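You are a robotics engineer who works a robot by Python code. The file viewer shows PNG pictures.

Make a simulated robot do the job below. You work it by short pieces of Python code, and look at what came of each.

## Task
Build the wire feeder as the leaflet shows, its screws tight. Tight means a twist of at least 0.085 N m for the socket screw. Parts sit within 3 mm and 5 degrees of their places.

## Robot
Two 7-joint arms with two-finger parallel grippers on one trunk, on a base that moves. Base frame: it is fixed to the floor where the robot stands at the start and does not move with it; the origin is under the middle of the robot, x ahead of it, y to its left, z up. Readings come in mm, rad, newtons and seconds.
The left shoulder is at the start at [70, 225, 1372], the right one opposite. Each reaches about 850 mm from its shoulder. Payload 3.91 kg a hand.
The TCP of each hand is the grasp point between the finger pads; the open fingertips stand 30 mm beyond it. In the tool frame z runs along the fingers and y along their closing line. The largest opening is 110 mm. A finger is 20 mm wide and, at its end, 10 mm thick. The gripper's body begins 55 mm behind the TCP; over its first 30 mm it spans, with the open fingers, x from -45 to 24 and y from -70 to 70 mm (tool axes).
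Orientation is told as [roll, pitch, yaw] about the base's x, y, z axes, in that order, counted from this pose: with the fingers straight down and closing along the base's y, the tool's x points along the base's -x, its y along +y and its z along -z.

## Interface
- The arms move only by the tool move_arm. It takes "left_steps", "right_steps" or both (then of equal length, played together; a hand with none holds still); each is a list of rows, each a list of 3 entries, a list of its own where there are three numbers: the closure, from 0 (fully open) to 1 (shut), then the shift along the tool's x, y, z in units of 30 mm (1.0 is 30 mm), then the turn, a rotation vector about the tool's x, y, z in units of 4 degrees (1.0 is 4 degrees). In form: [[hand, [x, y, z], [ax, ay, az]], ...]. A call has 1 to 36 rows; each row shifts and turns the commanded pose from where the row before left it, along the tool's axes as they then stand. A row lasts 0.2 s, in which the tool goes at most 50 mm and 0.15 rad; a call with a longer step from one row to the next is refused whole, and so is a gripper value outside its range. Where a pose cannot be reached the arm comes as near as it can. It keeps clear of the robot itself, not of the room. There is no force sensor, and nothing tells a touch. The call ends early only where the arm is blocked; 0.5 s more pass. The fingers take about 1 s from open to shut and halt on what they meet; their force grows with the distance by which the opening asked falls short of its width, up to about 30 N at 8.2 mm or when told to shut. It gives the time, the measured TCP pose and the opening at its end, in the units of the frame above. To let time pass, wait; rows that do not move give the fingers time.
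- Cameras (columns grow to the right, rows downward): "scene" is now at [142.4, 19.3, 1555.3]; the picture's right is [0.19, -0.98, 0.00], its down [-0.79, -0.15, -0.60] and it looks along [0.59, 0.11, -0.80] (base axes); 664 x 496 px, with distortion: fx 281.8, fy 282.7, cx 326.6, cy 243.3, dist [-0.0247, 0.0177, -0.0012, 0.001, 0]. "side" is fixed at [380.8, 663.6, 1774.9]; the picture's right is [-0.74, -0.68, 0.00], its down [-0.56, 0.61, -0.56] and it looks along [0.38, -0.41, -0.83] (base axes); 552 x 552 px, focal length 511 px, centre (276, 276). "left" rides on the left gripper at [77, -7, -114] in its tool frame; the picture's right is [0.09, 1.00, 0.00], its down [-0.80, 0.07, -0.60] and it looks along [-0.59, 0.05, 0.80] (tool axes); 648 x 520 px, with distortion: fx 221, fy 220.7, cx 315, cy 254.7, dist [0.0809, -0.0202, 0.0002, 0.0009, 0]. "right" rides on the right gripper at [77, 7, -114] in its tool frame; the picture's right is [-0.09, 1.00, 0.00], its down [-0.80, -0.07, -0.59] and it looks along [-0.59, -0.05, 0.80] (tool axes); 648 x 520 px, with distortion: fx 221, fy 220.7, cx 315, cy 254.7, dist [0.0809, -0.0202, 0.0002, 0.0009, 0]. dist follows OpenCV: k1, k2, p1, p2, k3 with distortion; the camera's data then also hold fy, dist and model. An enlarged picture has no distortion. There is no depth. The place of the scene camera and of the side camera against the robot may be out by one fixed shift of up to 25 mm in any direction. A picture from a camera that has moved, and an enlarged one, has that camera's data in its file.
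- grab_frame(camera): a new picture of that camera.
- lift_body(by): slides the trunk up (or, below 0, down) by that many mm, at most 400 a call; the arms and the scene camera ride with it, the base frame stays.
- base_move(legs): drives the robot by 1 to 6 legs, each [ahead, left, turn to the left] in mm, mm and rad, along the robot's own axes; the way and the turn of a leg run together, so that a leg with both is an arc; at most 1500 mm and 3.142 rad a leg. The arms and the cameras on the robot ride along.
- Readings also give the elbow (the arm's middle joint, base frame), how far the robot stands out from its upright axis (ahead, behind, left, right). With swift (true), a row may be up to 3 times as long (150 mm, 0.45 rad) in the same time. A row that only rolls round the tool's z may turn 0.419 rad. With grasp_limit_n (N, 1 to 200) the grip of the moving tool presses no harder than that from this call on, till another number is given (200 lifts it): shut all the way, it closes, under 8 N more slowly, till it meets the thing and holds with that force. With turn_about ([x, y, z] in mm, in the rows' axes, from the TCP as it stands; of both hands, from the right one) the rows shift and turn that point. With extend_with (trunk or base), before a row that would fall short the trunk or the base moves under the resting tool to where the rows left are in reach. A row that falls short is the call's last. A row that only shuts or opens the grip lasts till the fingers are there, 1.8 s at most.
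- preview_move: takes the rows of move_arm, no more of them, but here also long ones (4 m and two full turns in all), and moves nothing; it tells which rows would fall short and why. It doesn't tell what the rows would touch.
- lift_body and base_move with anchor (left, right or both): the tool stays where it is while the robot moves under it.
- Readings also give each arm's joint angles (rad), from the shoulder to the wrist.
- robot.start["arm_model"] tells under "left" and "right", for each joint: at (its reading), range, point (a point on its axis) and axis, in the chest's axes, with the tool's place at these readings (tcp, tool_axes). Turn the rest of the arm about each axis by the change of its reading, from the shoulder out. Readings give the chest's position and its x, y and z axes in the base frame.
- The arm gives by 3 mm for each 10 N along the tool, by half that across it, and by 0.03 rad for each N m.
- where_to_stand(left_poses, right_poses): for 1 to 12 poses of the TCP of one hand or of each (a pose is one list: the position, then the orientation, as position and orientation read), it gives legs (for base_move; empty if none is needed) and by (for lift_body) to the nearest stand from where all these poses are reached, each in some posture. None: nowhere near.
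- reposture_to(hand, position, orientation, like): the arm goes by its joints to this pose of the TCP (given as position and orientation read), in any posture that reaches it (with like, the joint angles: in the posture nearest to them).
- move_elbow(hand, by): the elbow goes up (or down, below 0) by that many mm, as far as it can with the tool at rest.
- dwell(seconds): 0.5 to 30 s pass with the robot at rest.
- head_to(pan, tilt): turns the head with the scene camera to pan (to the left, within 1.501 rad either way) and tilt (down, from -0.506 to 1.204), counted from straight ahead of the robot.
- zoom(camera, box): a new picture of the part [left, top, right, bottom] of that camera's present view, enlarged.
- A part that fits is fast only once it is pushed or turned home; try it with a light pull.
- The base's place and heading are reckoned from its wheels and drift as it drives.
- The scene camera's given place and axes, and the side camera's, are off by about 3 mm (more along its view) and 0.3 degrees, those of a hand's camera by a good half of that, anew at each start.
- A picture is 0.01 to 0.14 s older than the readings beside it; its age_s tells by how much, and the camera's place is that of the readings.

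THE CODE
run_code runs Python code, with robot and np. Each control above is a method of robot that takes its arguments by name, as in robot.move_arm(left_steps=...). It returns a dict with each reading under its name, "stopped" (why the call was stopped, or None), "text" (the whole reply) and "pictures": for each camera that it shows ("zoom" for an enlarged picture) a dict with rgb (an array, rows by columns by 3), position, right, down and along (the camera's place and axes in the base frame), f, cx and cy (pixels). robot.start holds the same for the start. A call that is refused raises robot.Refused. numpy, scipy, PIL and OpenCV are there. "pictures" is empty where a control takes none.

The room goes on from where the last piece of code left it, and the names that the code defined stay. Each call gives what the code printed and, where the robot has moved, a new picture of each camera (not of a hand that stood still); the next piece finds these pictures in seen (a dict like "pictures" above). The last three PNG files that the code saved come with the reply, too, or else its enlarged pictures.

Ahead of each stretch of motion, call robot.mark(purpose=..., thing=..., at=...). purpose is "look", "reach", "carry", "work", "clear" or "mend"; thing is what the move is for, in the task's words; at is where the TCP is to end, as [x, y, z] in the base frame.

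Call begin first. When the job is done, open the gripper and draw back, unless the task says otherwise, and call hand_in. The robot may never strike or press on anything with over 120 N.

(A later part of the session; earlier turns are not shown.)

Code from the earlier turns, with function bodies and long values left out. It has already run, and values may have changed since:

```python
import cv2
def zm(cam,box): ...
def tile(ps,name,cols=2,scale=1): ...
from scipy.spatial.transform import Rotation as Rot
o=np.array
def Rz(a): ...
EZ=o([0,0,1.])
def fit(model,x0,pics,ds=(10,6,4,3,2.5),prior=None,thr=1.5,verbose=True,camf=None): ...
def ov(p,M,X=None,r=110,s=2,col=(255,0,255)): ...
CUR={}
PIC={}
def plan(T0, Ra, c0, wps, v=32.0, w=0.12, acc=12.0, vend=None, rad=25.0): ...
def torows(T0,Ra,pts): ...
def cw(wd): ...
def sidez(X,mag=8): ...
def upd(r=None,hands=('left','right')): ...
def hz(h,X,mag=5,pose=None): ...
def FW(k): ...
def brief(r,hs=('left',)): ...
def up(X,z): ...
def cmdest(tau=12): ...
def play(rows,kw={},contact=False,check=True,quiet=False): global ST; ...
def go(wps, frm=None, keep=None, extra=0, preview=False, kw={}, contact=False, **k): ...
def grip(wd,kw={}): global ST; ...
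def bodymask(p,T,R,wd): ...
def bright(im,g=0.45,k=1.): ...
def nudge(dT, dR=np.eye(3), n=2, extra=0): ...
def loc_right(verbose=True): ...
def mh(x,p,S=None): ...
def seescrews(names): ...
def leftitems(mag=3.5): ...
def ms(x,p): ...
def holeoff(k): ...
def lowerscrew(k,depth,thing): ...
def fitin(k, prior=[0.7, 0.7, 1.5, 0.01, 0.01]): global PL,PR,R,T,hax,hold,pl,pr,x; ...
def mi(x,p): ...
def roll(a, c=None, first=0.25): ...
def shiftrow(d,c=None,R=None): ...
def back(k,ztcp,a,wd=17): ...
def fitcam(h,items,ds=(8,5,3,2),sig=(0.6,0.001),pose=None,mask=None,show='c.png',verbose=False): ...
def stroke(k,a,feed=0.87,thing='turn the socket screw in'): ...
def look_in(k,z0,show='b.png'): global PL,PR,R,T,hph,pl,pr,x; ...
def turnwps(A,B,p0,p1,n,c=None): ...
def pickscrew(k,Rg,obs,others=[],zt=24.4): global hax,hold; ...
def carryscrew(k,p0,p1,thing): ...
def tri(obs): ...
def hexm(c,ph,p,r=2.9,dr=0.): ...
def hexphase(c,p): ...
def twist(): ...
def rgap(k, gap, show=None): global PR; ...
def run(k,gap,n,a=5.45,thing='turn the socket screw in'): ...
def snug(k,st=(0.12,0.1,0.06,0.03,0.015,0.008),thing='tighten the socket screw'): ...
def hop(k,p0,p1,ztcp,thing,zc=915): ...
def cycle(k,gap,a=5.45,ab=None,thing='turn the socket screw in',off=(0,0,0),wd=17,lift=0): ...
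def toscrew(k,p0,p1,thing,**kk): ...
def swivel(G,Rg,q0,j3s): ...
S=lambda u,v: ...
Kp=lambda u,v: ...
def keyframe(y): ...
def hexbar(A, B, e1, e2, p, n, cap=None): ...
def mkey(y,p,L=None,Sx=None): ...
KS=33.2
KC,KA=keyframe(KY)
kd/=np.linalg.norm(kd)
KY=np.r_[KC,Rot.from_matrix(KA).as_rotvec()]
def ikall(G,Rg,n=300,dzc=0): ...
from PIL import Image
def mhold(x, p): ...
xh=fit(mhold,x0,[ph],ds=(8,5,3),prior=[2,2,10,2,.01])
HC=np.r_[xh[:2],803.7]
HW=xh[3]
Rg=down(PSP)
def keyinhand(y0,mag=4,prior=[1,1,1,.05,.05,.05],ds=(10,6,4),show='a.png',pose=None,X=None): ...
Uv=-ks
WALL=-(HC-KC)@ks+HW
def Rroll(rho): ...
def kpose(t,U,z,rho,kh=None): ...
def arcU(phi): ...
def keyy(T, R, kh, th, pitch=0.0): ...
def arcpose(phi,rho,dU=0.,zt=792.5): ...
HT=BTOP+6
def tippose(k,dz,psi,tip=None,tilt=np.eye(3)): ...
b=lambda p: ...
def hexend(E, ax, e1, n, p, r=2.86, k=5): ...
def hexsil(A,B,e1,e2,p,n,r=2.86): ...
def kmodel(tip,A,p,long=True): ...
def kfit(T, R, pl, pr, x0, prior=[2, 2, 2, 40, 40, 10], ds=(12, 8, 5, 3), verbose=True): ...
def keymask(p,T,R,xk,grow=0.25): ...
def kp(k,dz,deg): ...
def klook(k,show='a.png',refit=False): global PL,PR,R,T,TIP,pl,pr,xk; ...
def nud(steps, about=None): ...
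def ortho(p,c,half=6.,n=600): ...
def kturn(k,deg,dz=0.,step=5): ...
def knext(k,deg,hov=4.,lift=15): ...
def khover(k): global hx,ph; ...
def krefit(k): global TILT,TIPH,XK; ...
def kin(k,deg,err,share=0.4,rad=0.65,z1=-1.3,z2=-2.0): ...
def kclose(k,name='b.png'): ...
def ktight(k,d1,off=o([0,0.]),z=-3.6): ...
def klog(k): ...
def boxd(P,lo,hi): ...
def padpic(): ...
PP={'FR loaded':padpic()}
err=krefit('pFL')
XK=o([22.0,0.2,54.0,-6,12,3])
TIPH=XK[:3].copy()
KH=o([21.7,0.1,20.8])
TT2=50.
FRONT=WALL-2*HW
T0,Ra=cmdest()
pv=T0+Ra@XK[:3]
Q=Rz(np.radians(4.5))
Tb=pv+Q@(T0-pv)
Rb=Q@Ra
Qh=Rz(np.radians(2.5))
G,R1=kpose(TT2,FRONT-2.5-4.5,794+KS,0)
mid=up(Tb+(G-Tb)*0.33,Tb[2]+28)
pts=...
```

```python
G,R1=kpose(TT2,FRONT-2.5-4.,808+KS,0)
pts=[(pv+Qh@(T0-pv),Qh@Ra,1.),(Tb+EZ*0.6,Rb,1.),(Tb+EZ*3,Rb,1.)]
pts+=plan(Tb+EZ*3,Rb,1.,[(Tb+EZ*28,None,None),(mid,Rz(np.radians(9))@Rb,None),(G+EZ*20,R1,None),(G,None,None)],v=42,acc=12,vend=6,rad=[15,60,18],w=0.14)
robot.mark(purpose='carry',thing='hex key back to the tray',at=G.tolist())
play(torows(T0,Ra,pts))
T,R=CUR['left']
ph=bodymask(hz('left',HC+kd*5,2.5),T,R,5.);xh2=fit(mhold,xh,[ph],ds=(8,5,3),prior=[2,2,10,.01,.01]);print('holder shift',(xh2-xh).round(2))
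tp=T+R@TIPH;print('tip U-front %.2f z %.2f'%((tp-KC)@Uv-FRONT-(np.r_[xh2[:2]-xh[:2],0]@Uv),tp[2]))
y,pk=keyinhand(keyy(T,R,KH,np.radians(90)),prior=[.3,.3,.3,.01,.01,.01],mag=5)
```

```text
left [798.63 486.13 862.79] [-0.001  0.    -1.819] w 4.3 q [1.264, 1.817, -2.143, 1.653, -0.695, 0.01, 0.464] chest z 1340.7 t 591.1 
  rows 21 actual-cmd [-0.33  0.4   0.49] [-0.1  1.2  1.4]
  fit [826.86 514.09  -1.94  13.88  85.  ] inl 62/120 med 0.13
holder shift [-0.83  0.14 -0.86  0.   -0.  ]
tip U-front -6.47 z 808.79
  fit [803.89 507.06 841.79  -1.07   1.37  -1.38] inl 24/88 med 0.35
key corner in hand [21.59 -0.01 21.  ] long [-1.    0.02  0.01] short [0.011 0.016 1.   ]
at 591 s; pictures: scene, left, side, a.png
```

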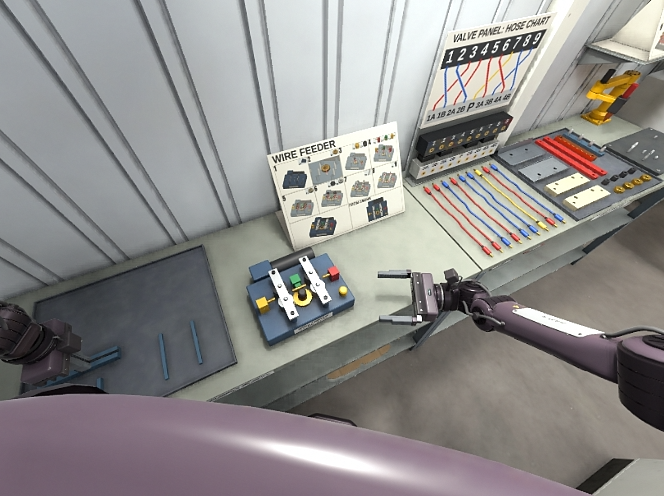

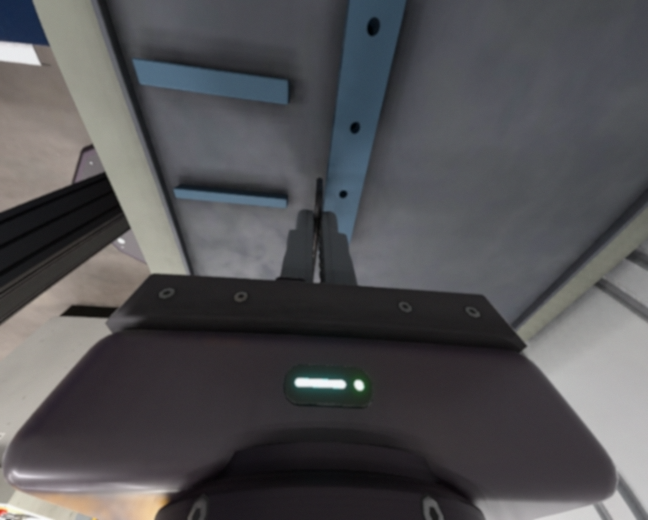

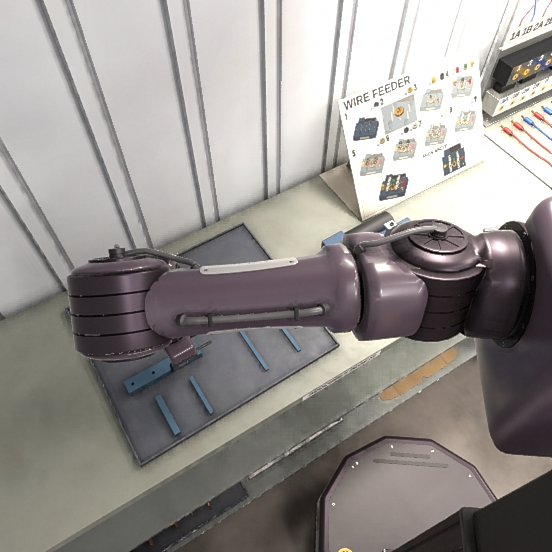

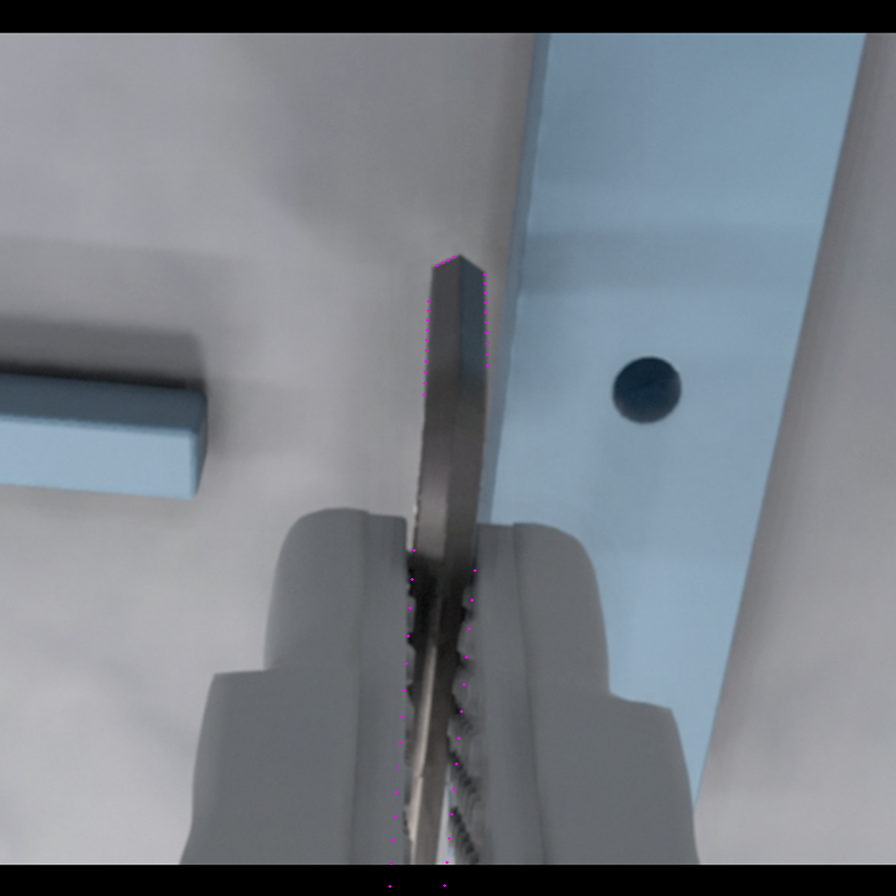

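```python
FR_=FRONT-0.4
def epose(phi,L,lag=0.8):
    f=np.radians(phi);off=2.5-lag
    return kpose(TT2,FR_+L*np.cos(f)-off*np.sin(f),803.7+L*np.sin(f)+off*np.cos(f),0)
T0,Ra=cmdest()
path=[kpose(TT2,FR_-6,836,0),kpose(TT2,FR_-5,829.5,0)]
for phi in(90,84,76,68,60,52,44,37,32,29):path.append(epose(phi,24+5*(90-phi)/61))
pts=[(a,b_,1.) for a,b_ in path]
robot.mark(purpose='work',thing='hex key (swing its short arm back in the pads)',at=pts[-1][0].tolist())
play(torows(T0,Ra,pts),contact=True)
T,R=CUR['left']
y,pk=keyinhand(keyy(T,R,KH-o([0,0,1]),np.radians(30)),prior=[1,1,1,.1,.1,.1],ds=(16,10,6,4))
```

```text
left [828.49 478.02 840.24] [-0.002  0.002 -1.818] w 4.8 q [1.223, 1.663, -2.18, 1.494, -0.62, 0.094, 0.517] chest z 1342.9 t 593.8 
  rows 12 actual-cmd [-0.49  0.09  0.2 ] [2.2 1.3 2.4]
  fit [833.59 498.91 818.2   -1.68   2.17  -0.55] inl 26/88 med 0.27
key corner in hand [21.47 -0.13 22.09] long [-1.     0.003  0.024] short [ 0.009 -0.867  0.498]
at 594 s; pictures: scene, left, side, a.png
```

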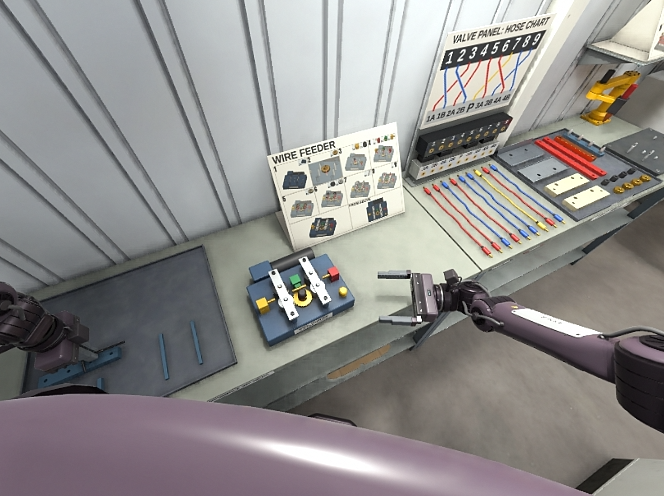

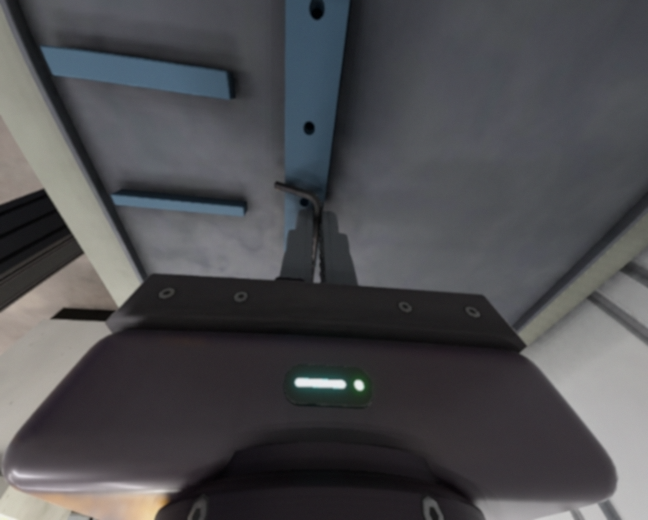

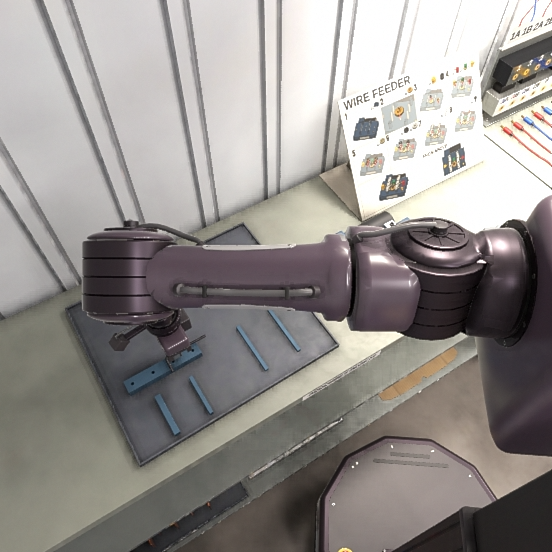

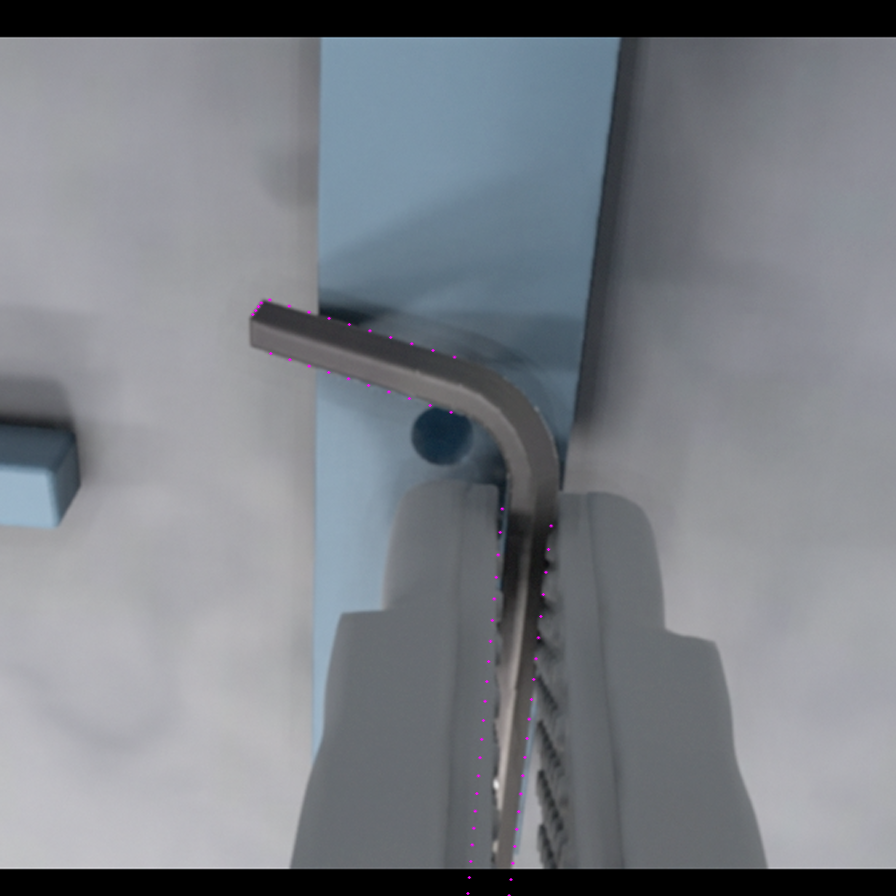

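```python
KH=o([21.5,0,21.6]);T0,Ra=cmdest()
def lpose(phi,dz=0.):
    f=np.radians(phi);return kpose(0,-KS+KS*np.cos(f),797.4+KS*np.sin(f)+2.5*np.cos(f)+dz,0)
A_=lpose(30,8)[0];B_=lpose(30,1)[0]
pts=plan(T0,Ra,1.,[(T0+EZ*8-Uv*8,None,None),(A_,Rg,None),(B_,None,None)],v=26,acc=10,vend=10,rad=[6,7])
pts+=[lpose(phi,-0.6)+(1.,) for phi in(24,17,11,7)]
robot.mark(purpose='carry',thing='hex key onto its rails',at=lpose(0)[0].tolist())
play(torows(T0,Ra,pts),contact=True)
T,R=CUR['left']
y,pk=keyinhand(keyy(T,R,KH,np.radians(7)),prior=[1,1,1,.1,.1,.1],ds=(16,10,6,4))
print((y[:3]-KC).round(2))
z=sidez(KC+kd*50,6);Image.fromarray(ov(z,mkey(y,z),X=KC+kd*50,r=270,s=1.6)).save('b.png')
```

```text
left [759.16 547.56 825.54] [-0.    -0.002 -1.818] w 5.0 q [1.028, 1.754, -2.269, 1.587, -0.333, 0.082, 0.494] chest z 1348.1 t 596.3 
  rows 11 actual-cmd [ 0.4  -0.1   0.61] [-2.   0.8  2.6]
  fit [765.   567.87 802.17  -1.79   2.42   0.1 ] inl 23/88 med 0.40
key corner in hand [21.17  0.69 23.32] long [-0.988 -0.045  0.145] short [ 0.049 -0.999  0.023]
[ 0.68 -0.56  2.22]
at 596 s; pictures: scene, left, side, a.png, b.png
```

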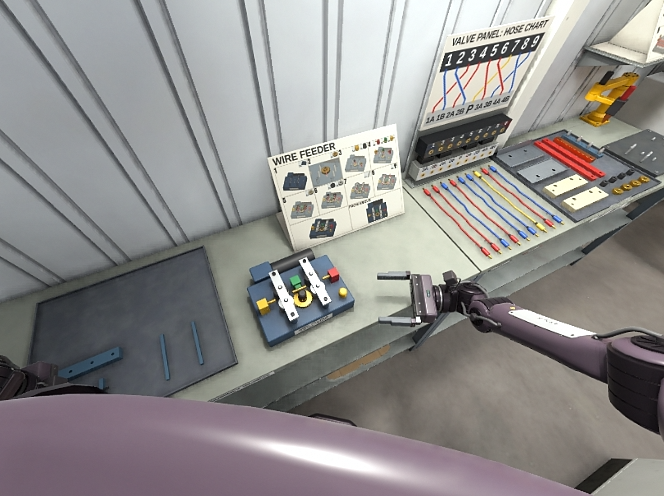

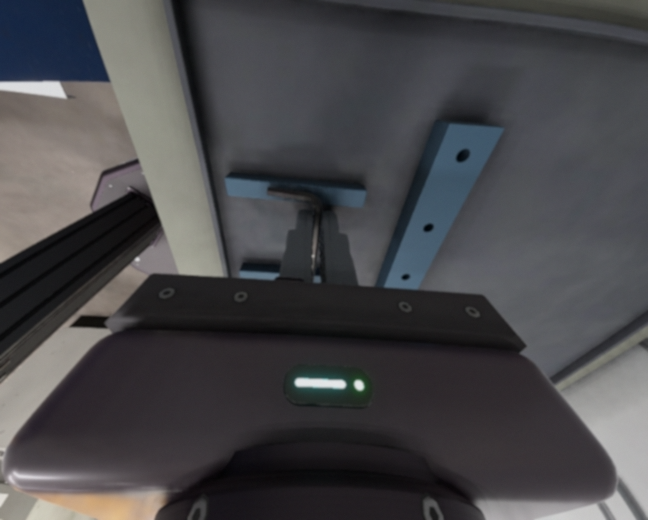

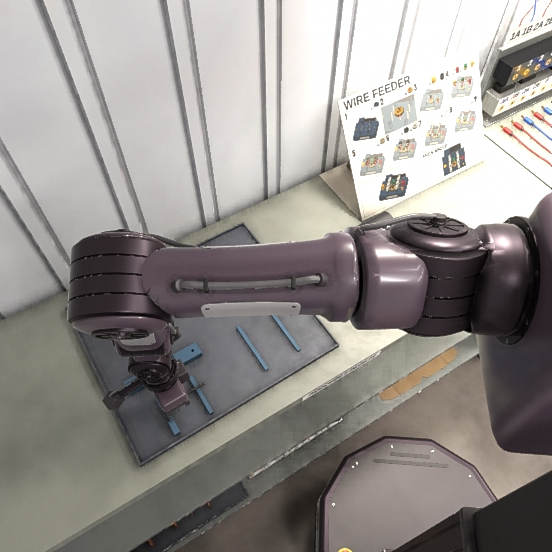

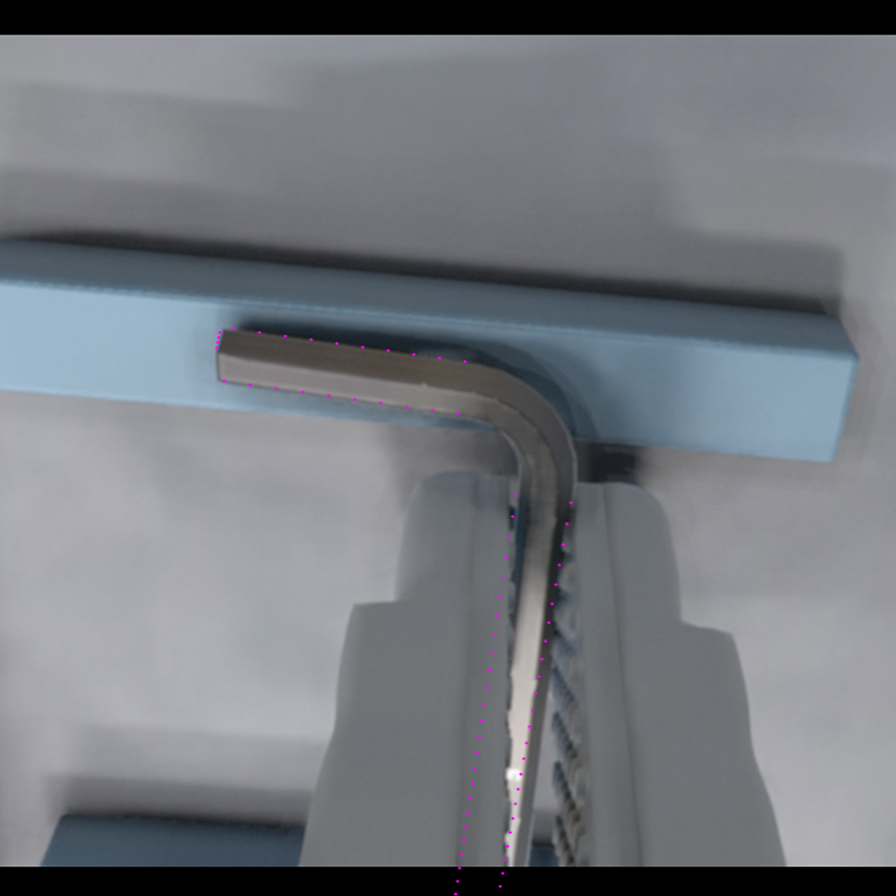

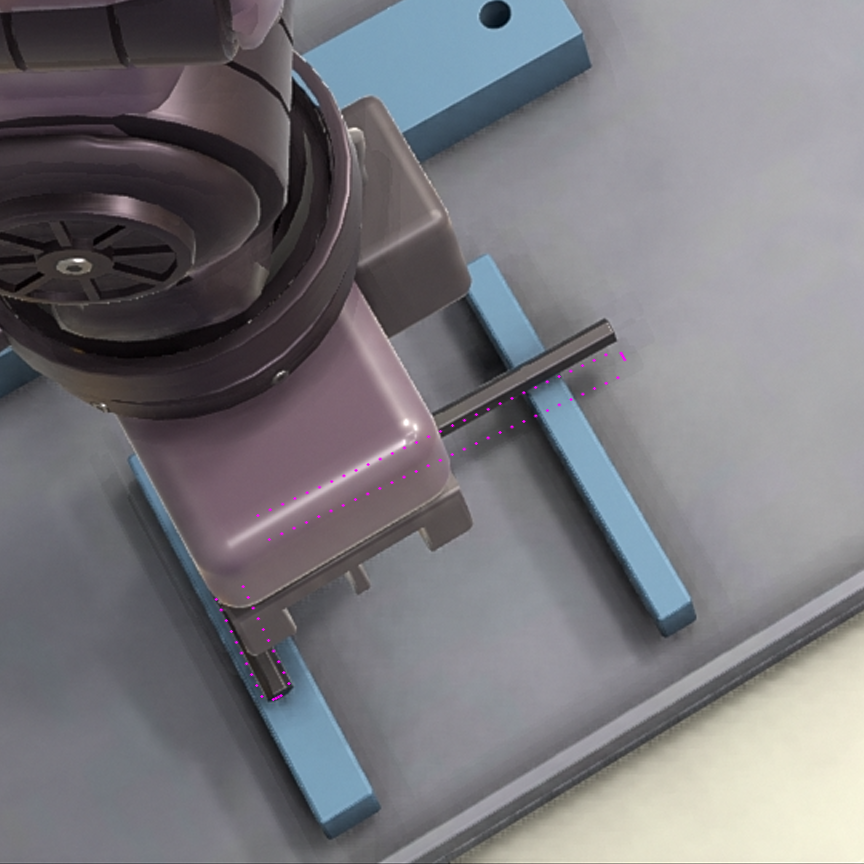

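```python
nudge(-EZ*3.1+Uv*0.2,n=2)
T,R=CUR['left']
y,pk=keyinhand(keyy(T,R,KH+o([0,0,1.]),0),prior=[1,1,1,.02,.02,.02],ds=(10,6,4))
z=sidez(KC+kd*50,6);Image.fromarray(ov(z,mkey(KY,z),X=KC+kd*50,r=270,s=1.6)).save('b.png')
print((y[:3]-KC).round(2))
```

```text
left [759.37 547.32 823.41] [-0.002 -0.002 -1.817] w 5.1 q [1.026, 1.744, -2.278, 1.58, -0.323, 0.084, 0.503] chest z 1348.1 t 597.0 
  rows 2 actual-cmd [ 0.41 -0.29  1.58] [-1.3  2.7  3.3]
  fit [763.67 566.53 795.74   1.94  -2.52  -0.05] inl 28/88 med 0.32
key corner in hand [19.73 -0.46 27.63] long [-0.999 -0.011  0.049] short [ 0.011 -1.     0.001]
[-0.66 -1.9  -4.21]
at 597 s; pictures: scene, side, a.png, b.png
```

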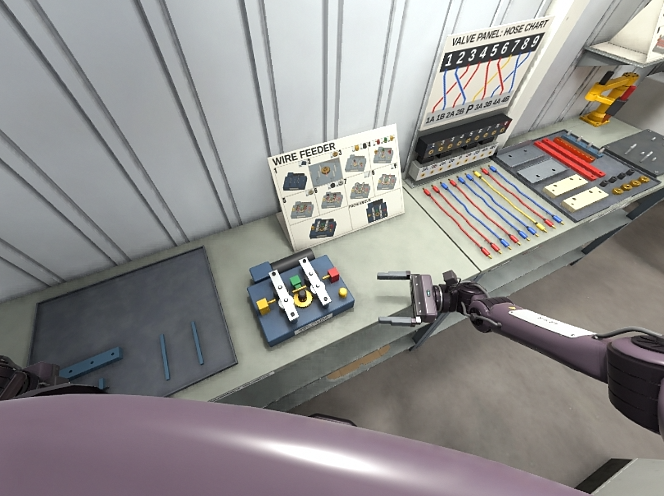

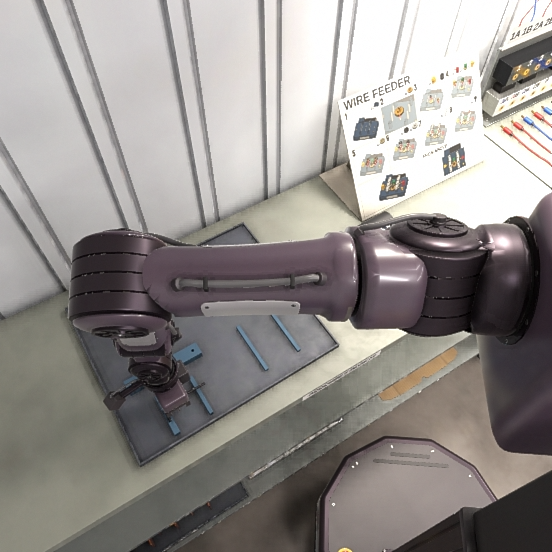

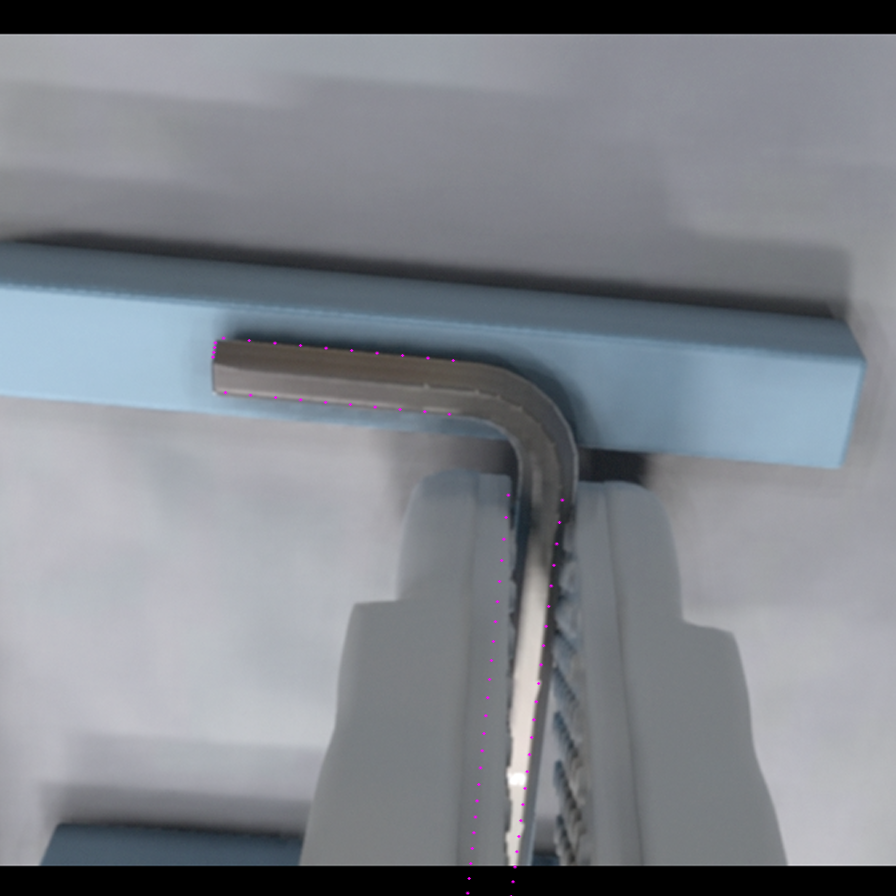

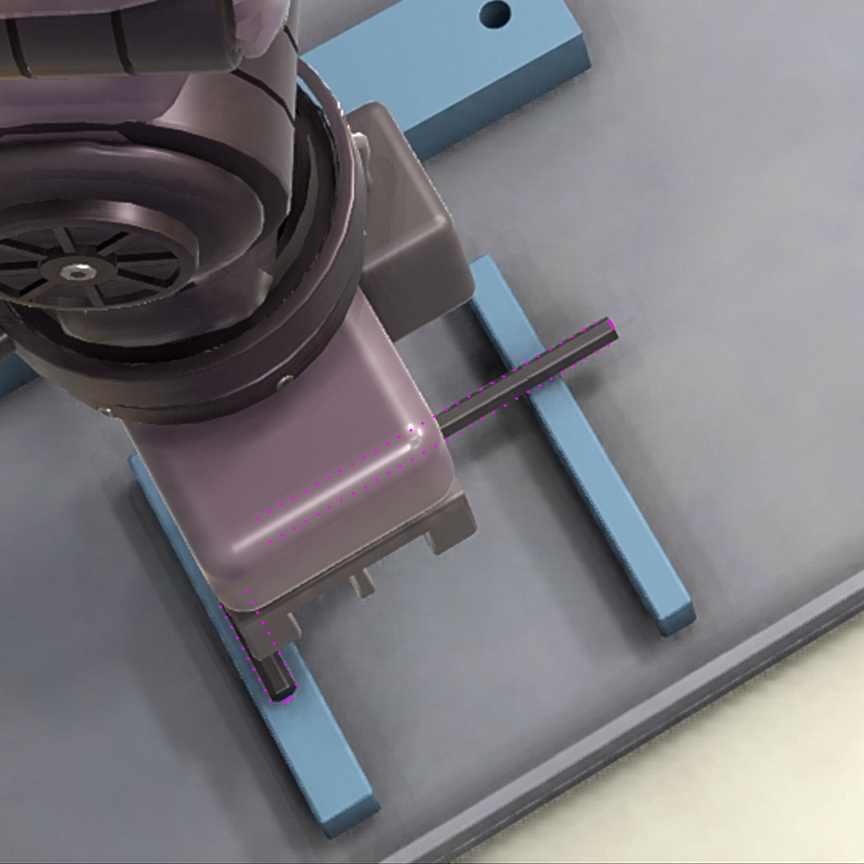

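```python
T0,Ra=cmdest();Gc=T0+EZ*130-Uv*45+kd*30
robot.mark(purpose='clear',thing='hex key',at=Gc.tolist())
grip(17,{'grasp_limit_n':200})
go([(T0+EZ*42,None,cw(20)),(Gc,None,0.)],v=30,acc=10,rad=20)
z=sidez(KC+kd*45,6);Image.fromarray(ov(z,mkey(KY,z),X=KC+kd*45,r=270,s=1.6)).save('b.png')
```

```text
left [759.43 547.82 822.44] [-0.002 -0.002 -1.817] w 16.9 q [1.025, 1.738, -2.281, 1.574, -0.319, 0.087, 0.504] chest z 1348.0 t 597.7 
left [709.48 530.09 952.09] [ 0.004  0.001 -1.818] w 110.0 q [0.915, 2.246, -1.864, 2.075, -0.663, 0.0, 0.41] chest z 1339.8 t 599.8 
  rows 8 actual-cmd [1.13 0.32 0.19] [-0.1 -3.7  3.1]
  miss [1.54 0.42 0.26]
at 600 s; pictures: scene, left, side, b.png
```

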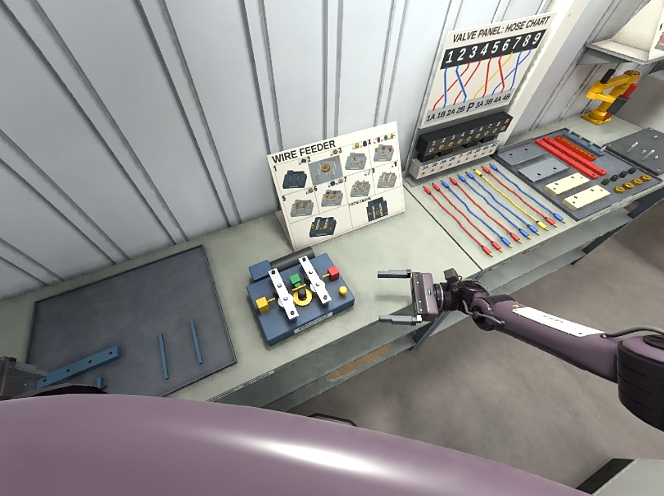

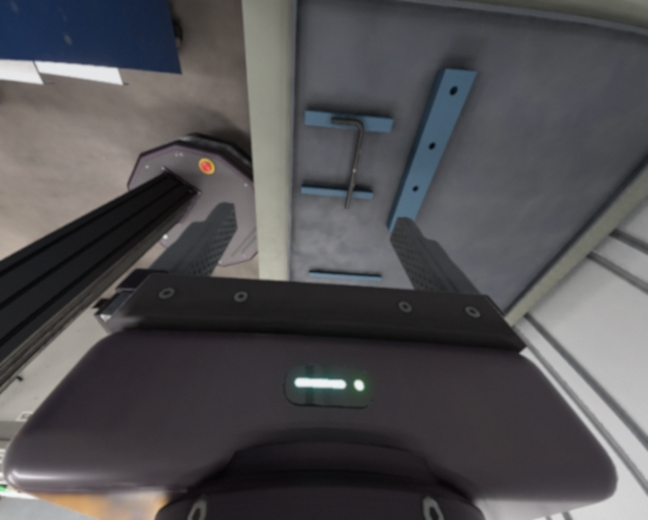

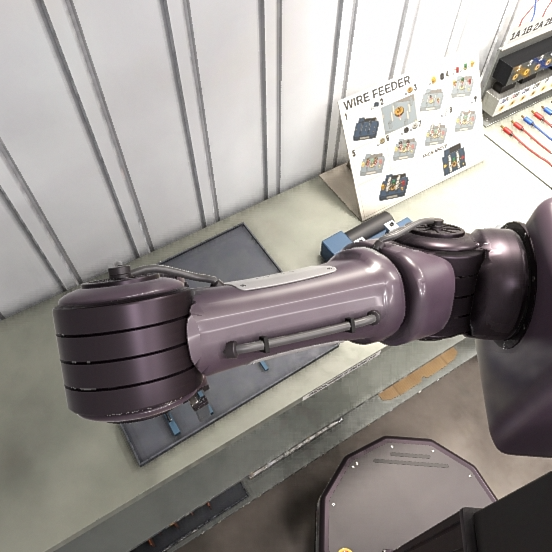

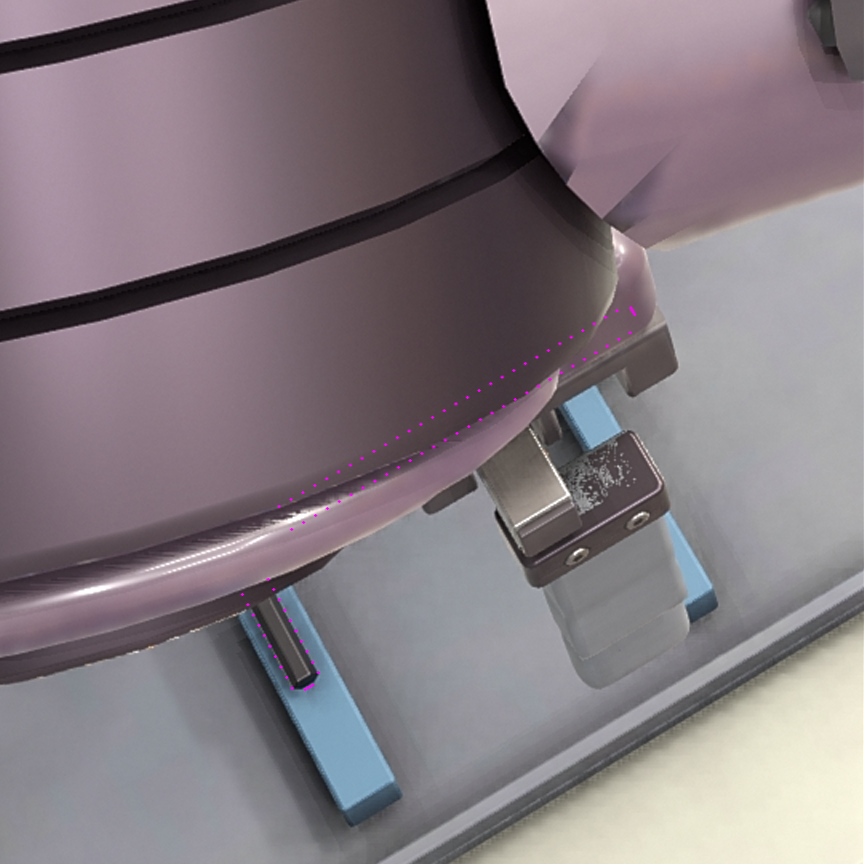

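```python
a=zm('scene',[235,240,370,350]);b_=zm('side',[330,60,495,225])
tile([cv2.resize(a['rgb'],(940,740),interpolation=cv2.INTER_CUBIC),cv2.resize(b_['rgb'],(740,740),interpolation=cv2.INTER_CUBIC)],'a.png')
PR=loc_right()
ims=[]
for k in('pFL','pRL','pFR','pRR'):
    c=up(FW(k),HT);p=hz('right',c-EZ*3,np.linalg.norm(c-PIC['right']['position'])/16,PR)
    x=fit(mh,np.r_[c,0,0],[p],ds=(10,7,5),prior=[.05,.05,3,.001,.001],thr=0.7,verbose=False);print(k,'head top - nominal %.2f'%(x[2]-HT))
    ims.append(cv2.resize(bright(p['rgb'],.75,1.2),(486,390)))
tile(ims,'b.png')
p=hz('right',up((FW('pFL')+FW('pRR'))/2,845),2.6,PR);Image.fromarray(p['rgb']).resize((1296,1040),Image.LANCZOS).save('c.png')
```

```text
pose right [-0.53 -0.11  0.72  0.23 -0.03  0.74] res [0.8 0.6 0.3 0.2 0.2 0.4 1.1 0.5 0.9]
pFL head top - nominal 0.02
pRL head top - nominal -0.14
pFR head top - nominal -0.03
pRR head top - nominal 0.08
at 600 s; pictures: a.png, b.png, c.png
```

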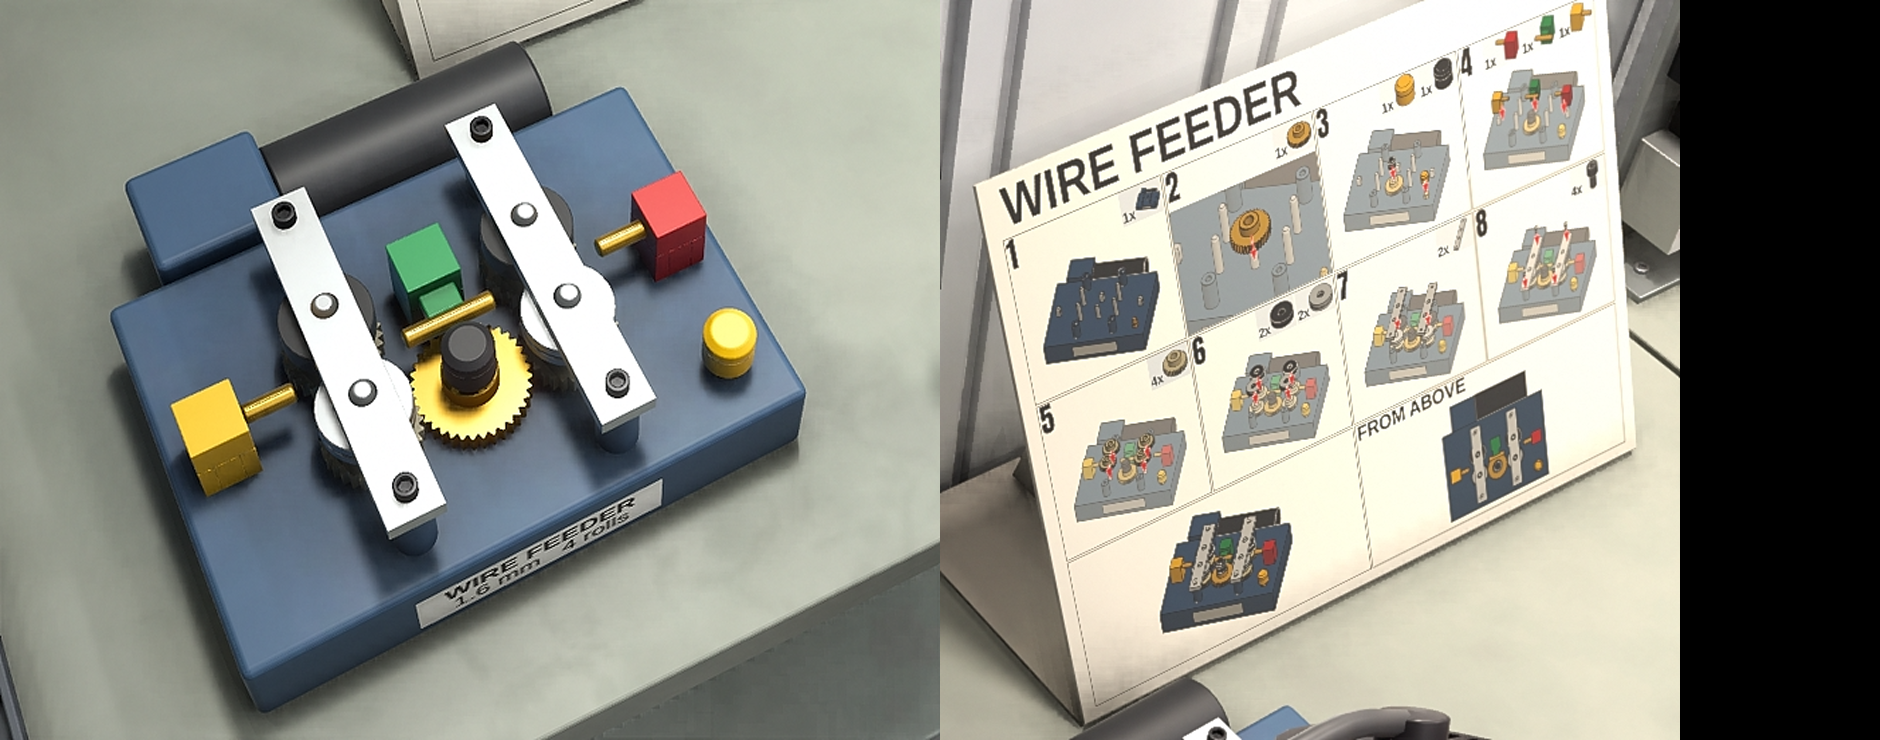

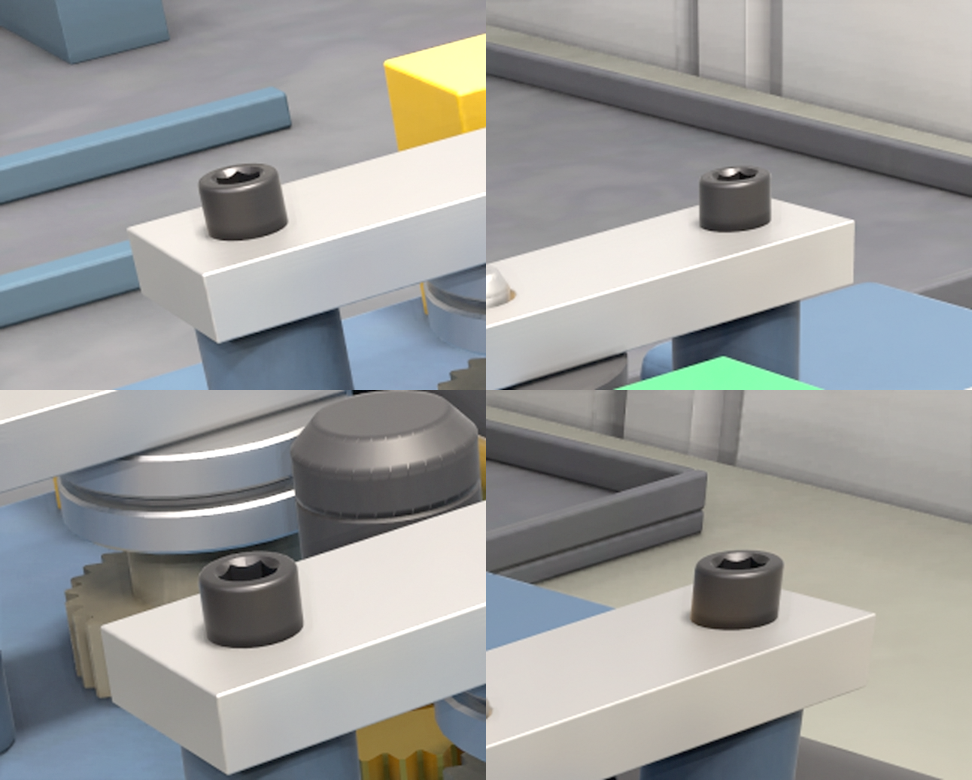

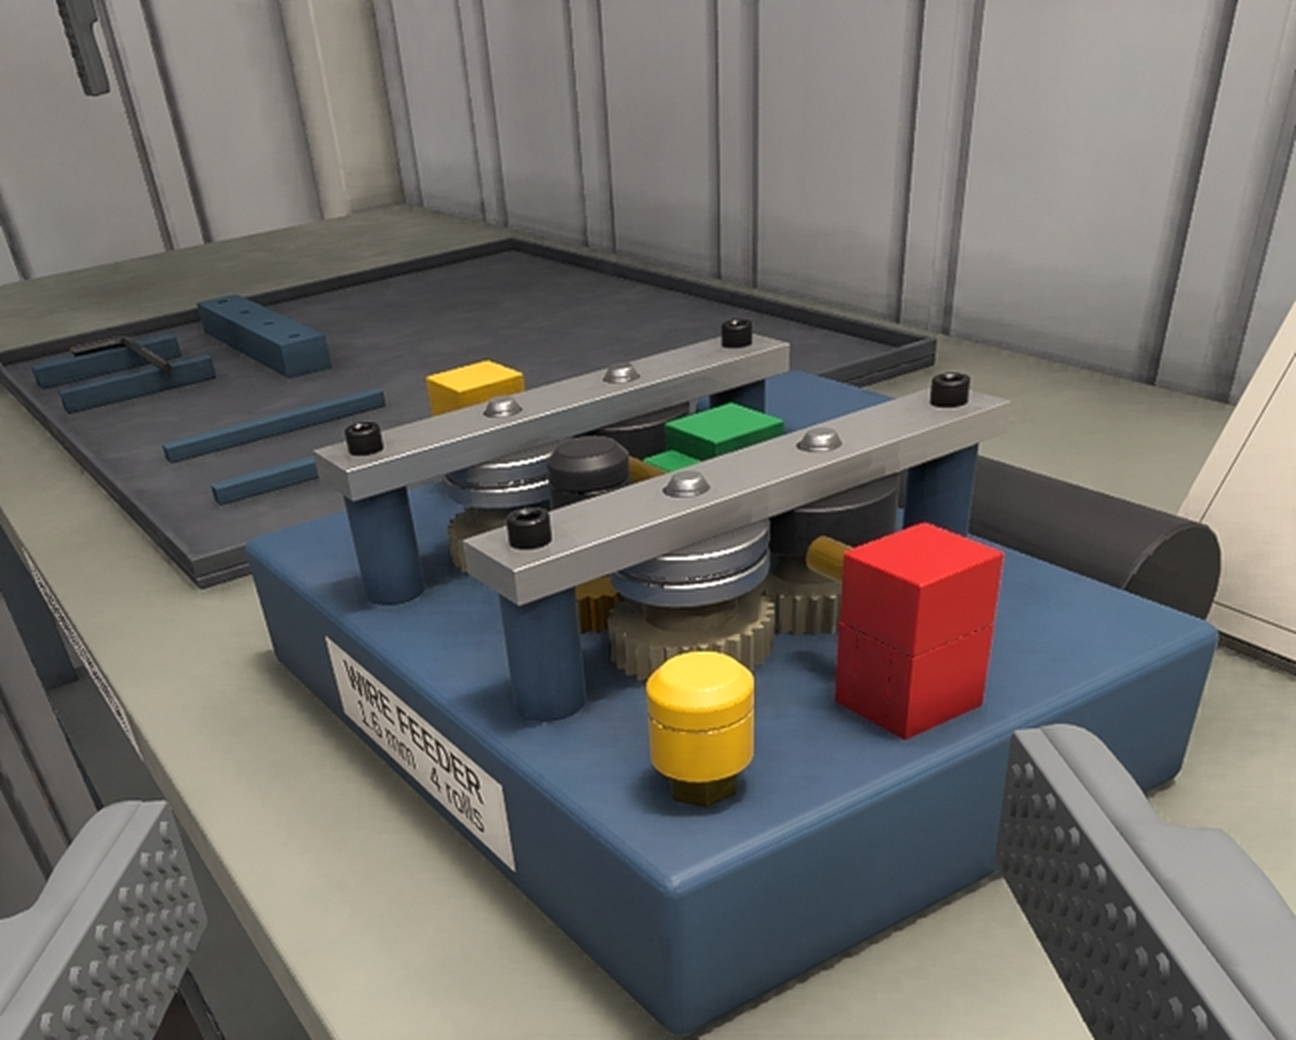

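```python
Tr,Rr=PR;D=-Rr[:,2]*85+EZ*45
fr=[0.12,0.25,0.28,0.23,0.12]
rows=[[0.,(Rr.T@D*f/30).tolist(),[0,0,0]] for f in fr]
t=robot.preview_move(right_steps=rows)['text'];print(t,(Tr+D).round(0))
if 'every row' in t:
    robot.mark(purpose='clear',thing='wire feeder',at=(Tr+D).tolist())
    r=robot.move_arm(right_steps=rows);upd(r);brief(r,('left','right'))
    a=zm('scene',[235,240,370,350]);Image.fromarray(a['rgb']).resize((940,740),Image.LANCZOS).save('a.png')
```

```text
every row is in reach [ 396. -210.  932.]
left [709.08 529.72 952.25] [ 0.004  0.001 -1.818] w 110.0 q [0.915, 2.246, -1.864, 2.075, -0.663, 0.0, 0.412] chest z 1339.8 t 601.1 
right [ 395.53 -210.86  933.98] [-0.031  1.464 -2.391] w 109.5 q [0.965, 0.785, -1.85, 1.028, 0.204, 1.34, -2.182] chest z 1339.8 t 601.1
at 601 s; pictures: scene, right, side, a.png
```

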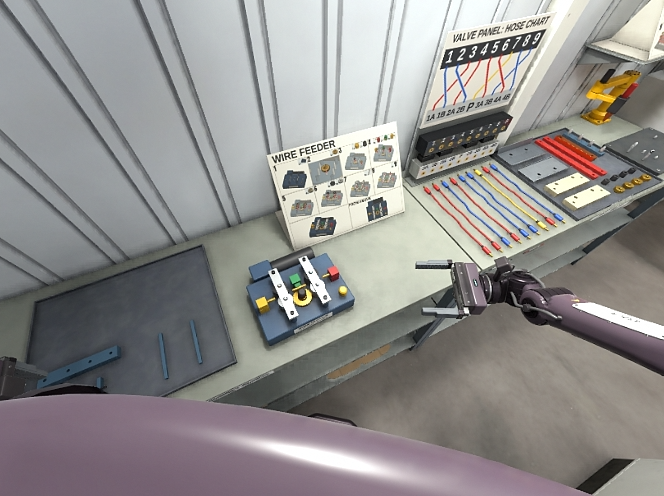

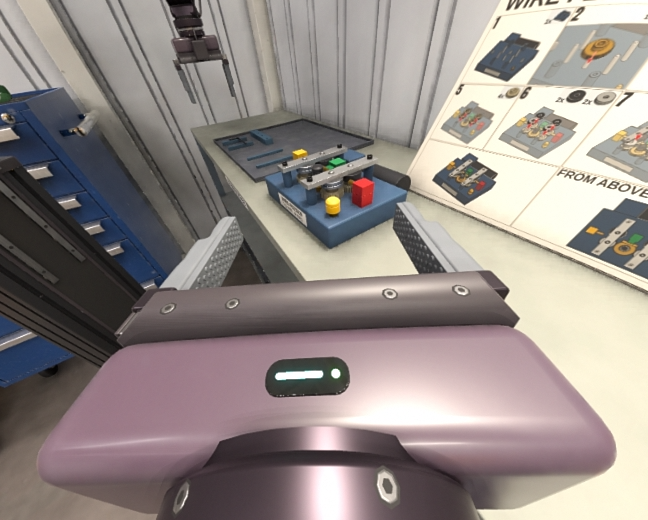

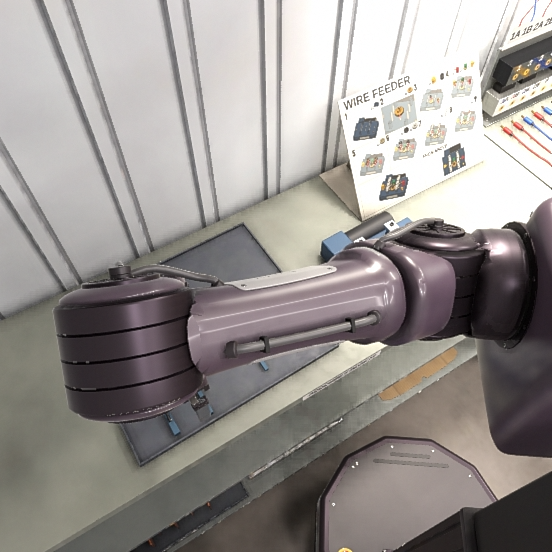

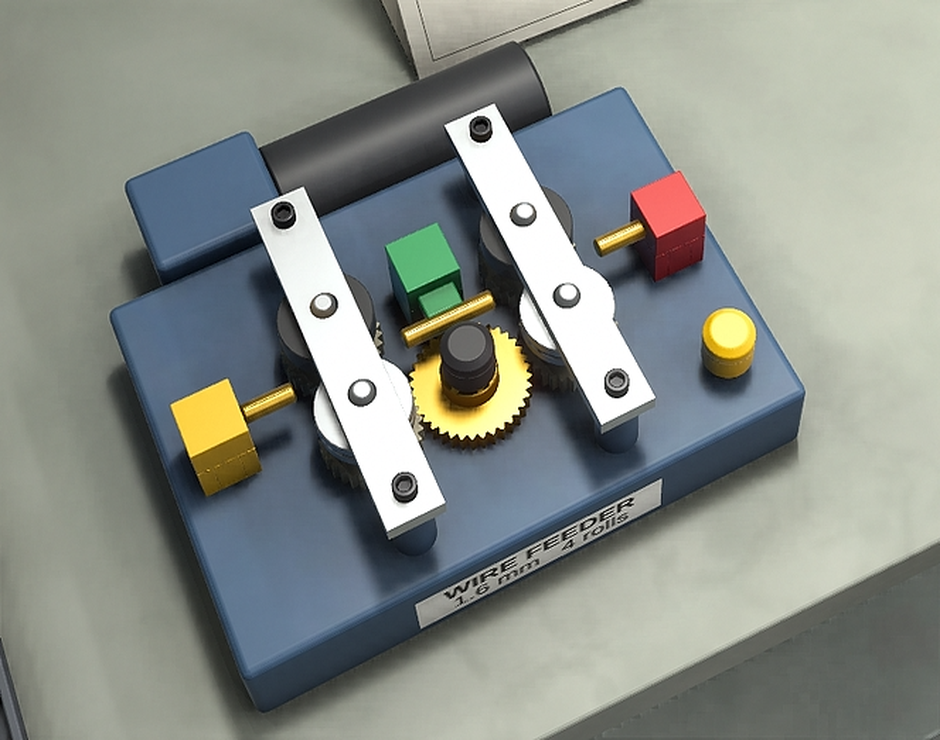

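Request:
hand_in()

```text
Handed in.
```

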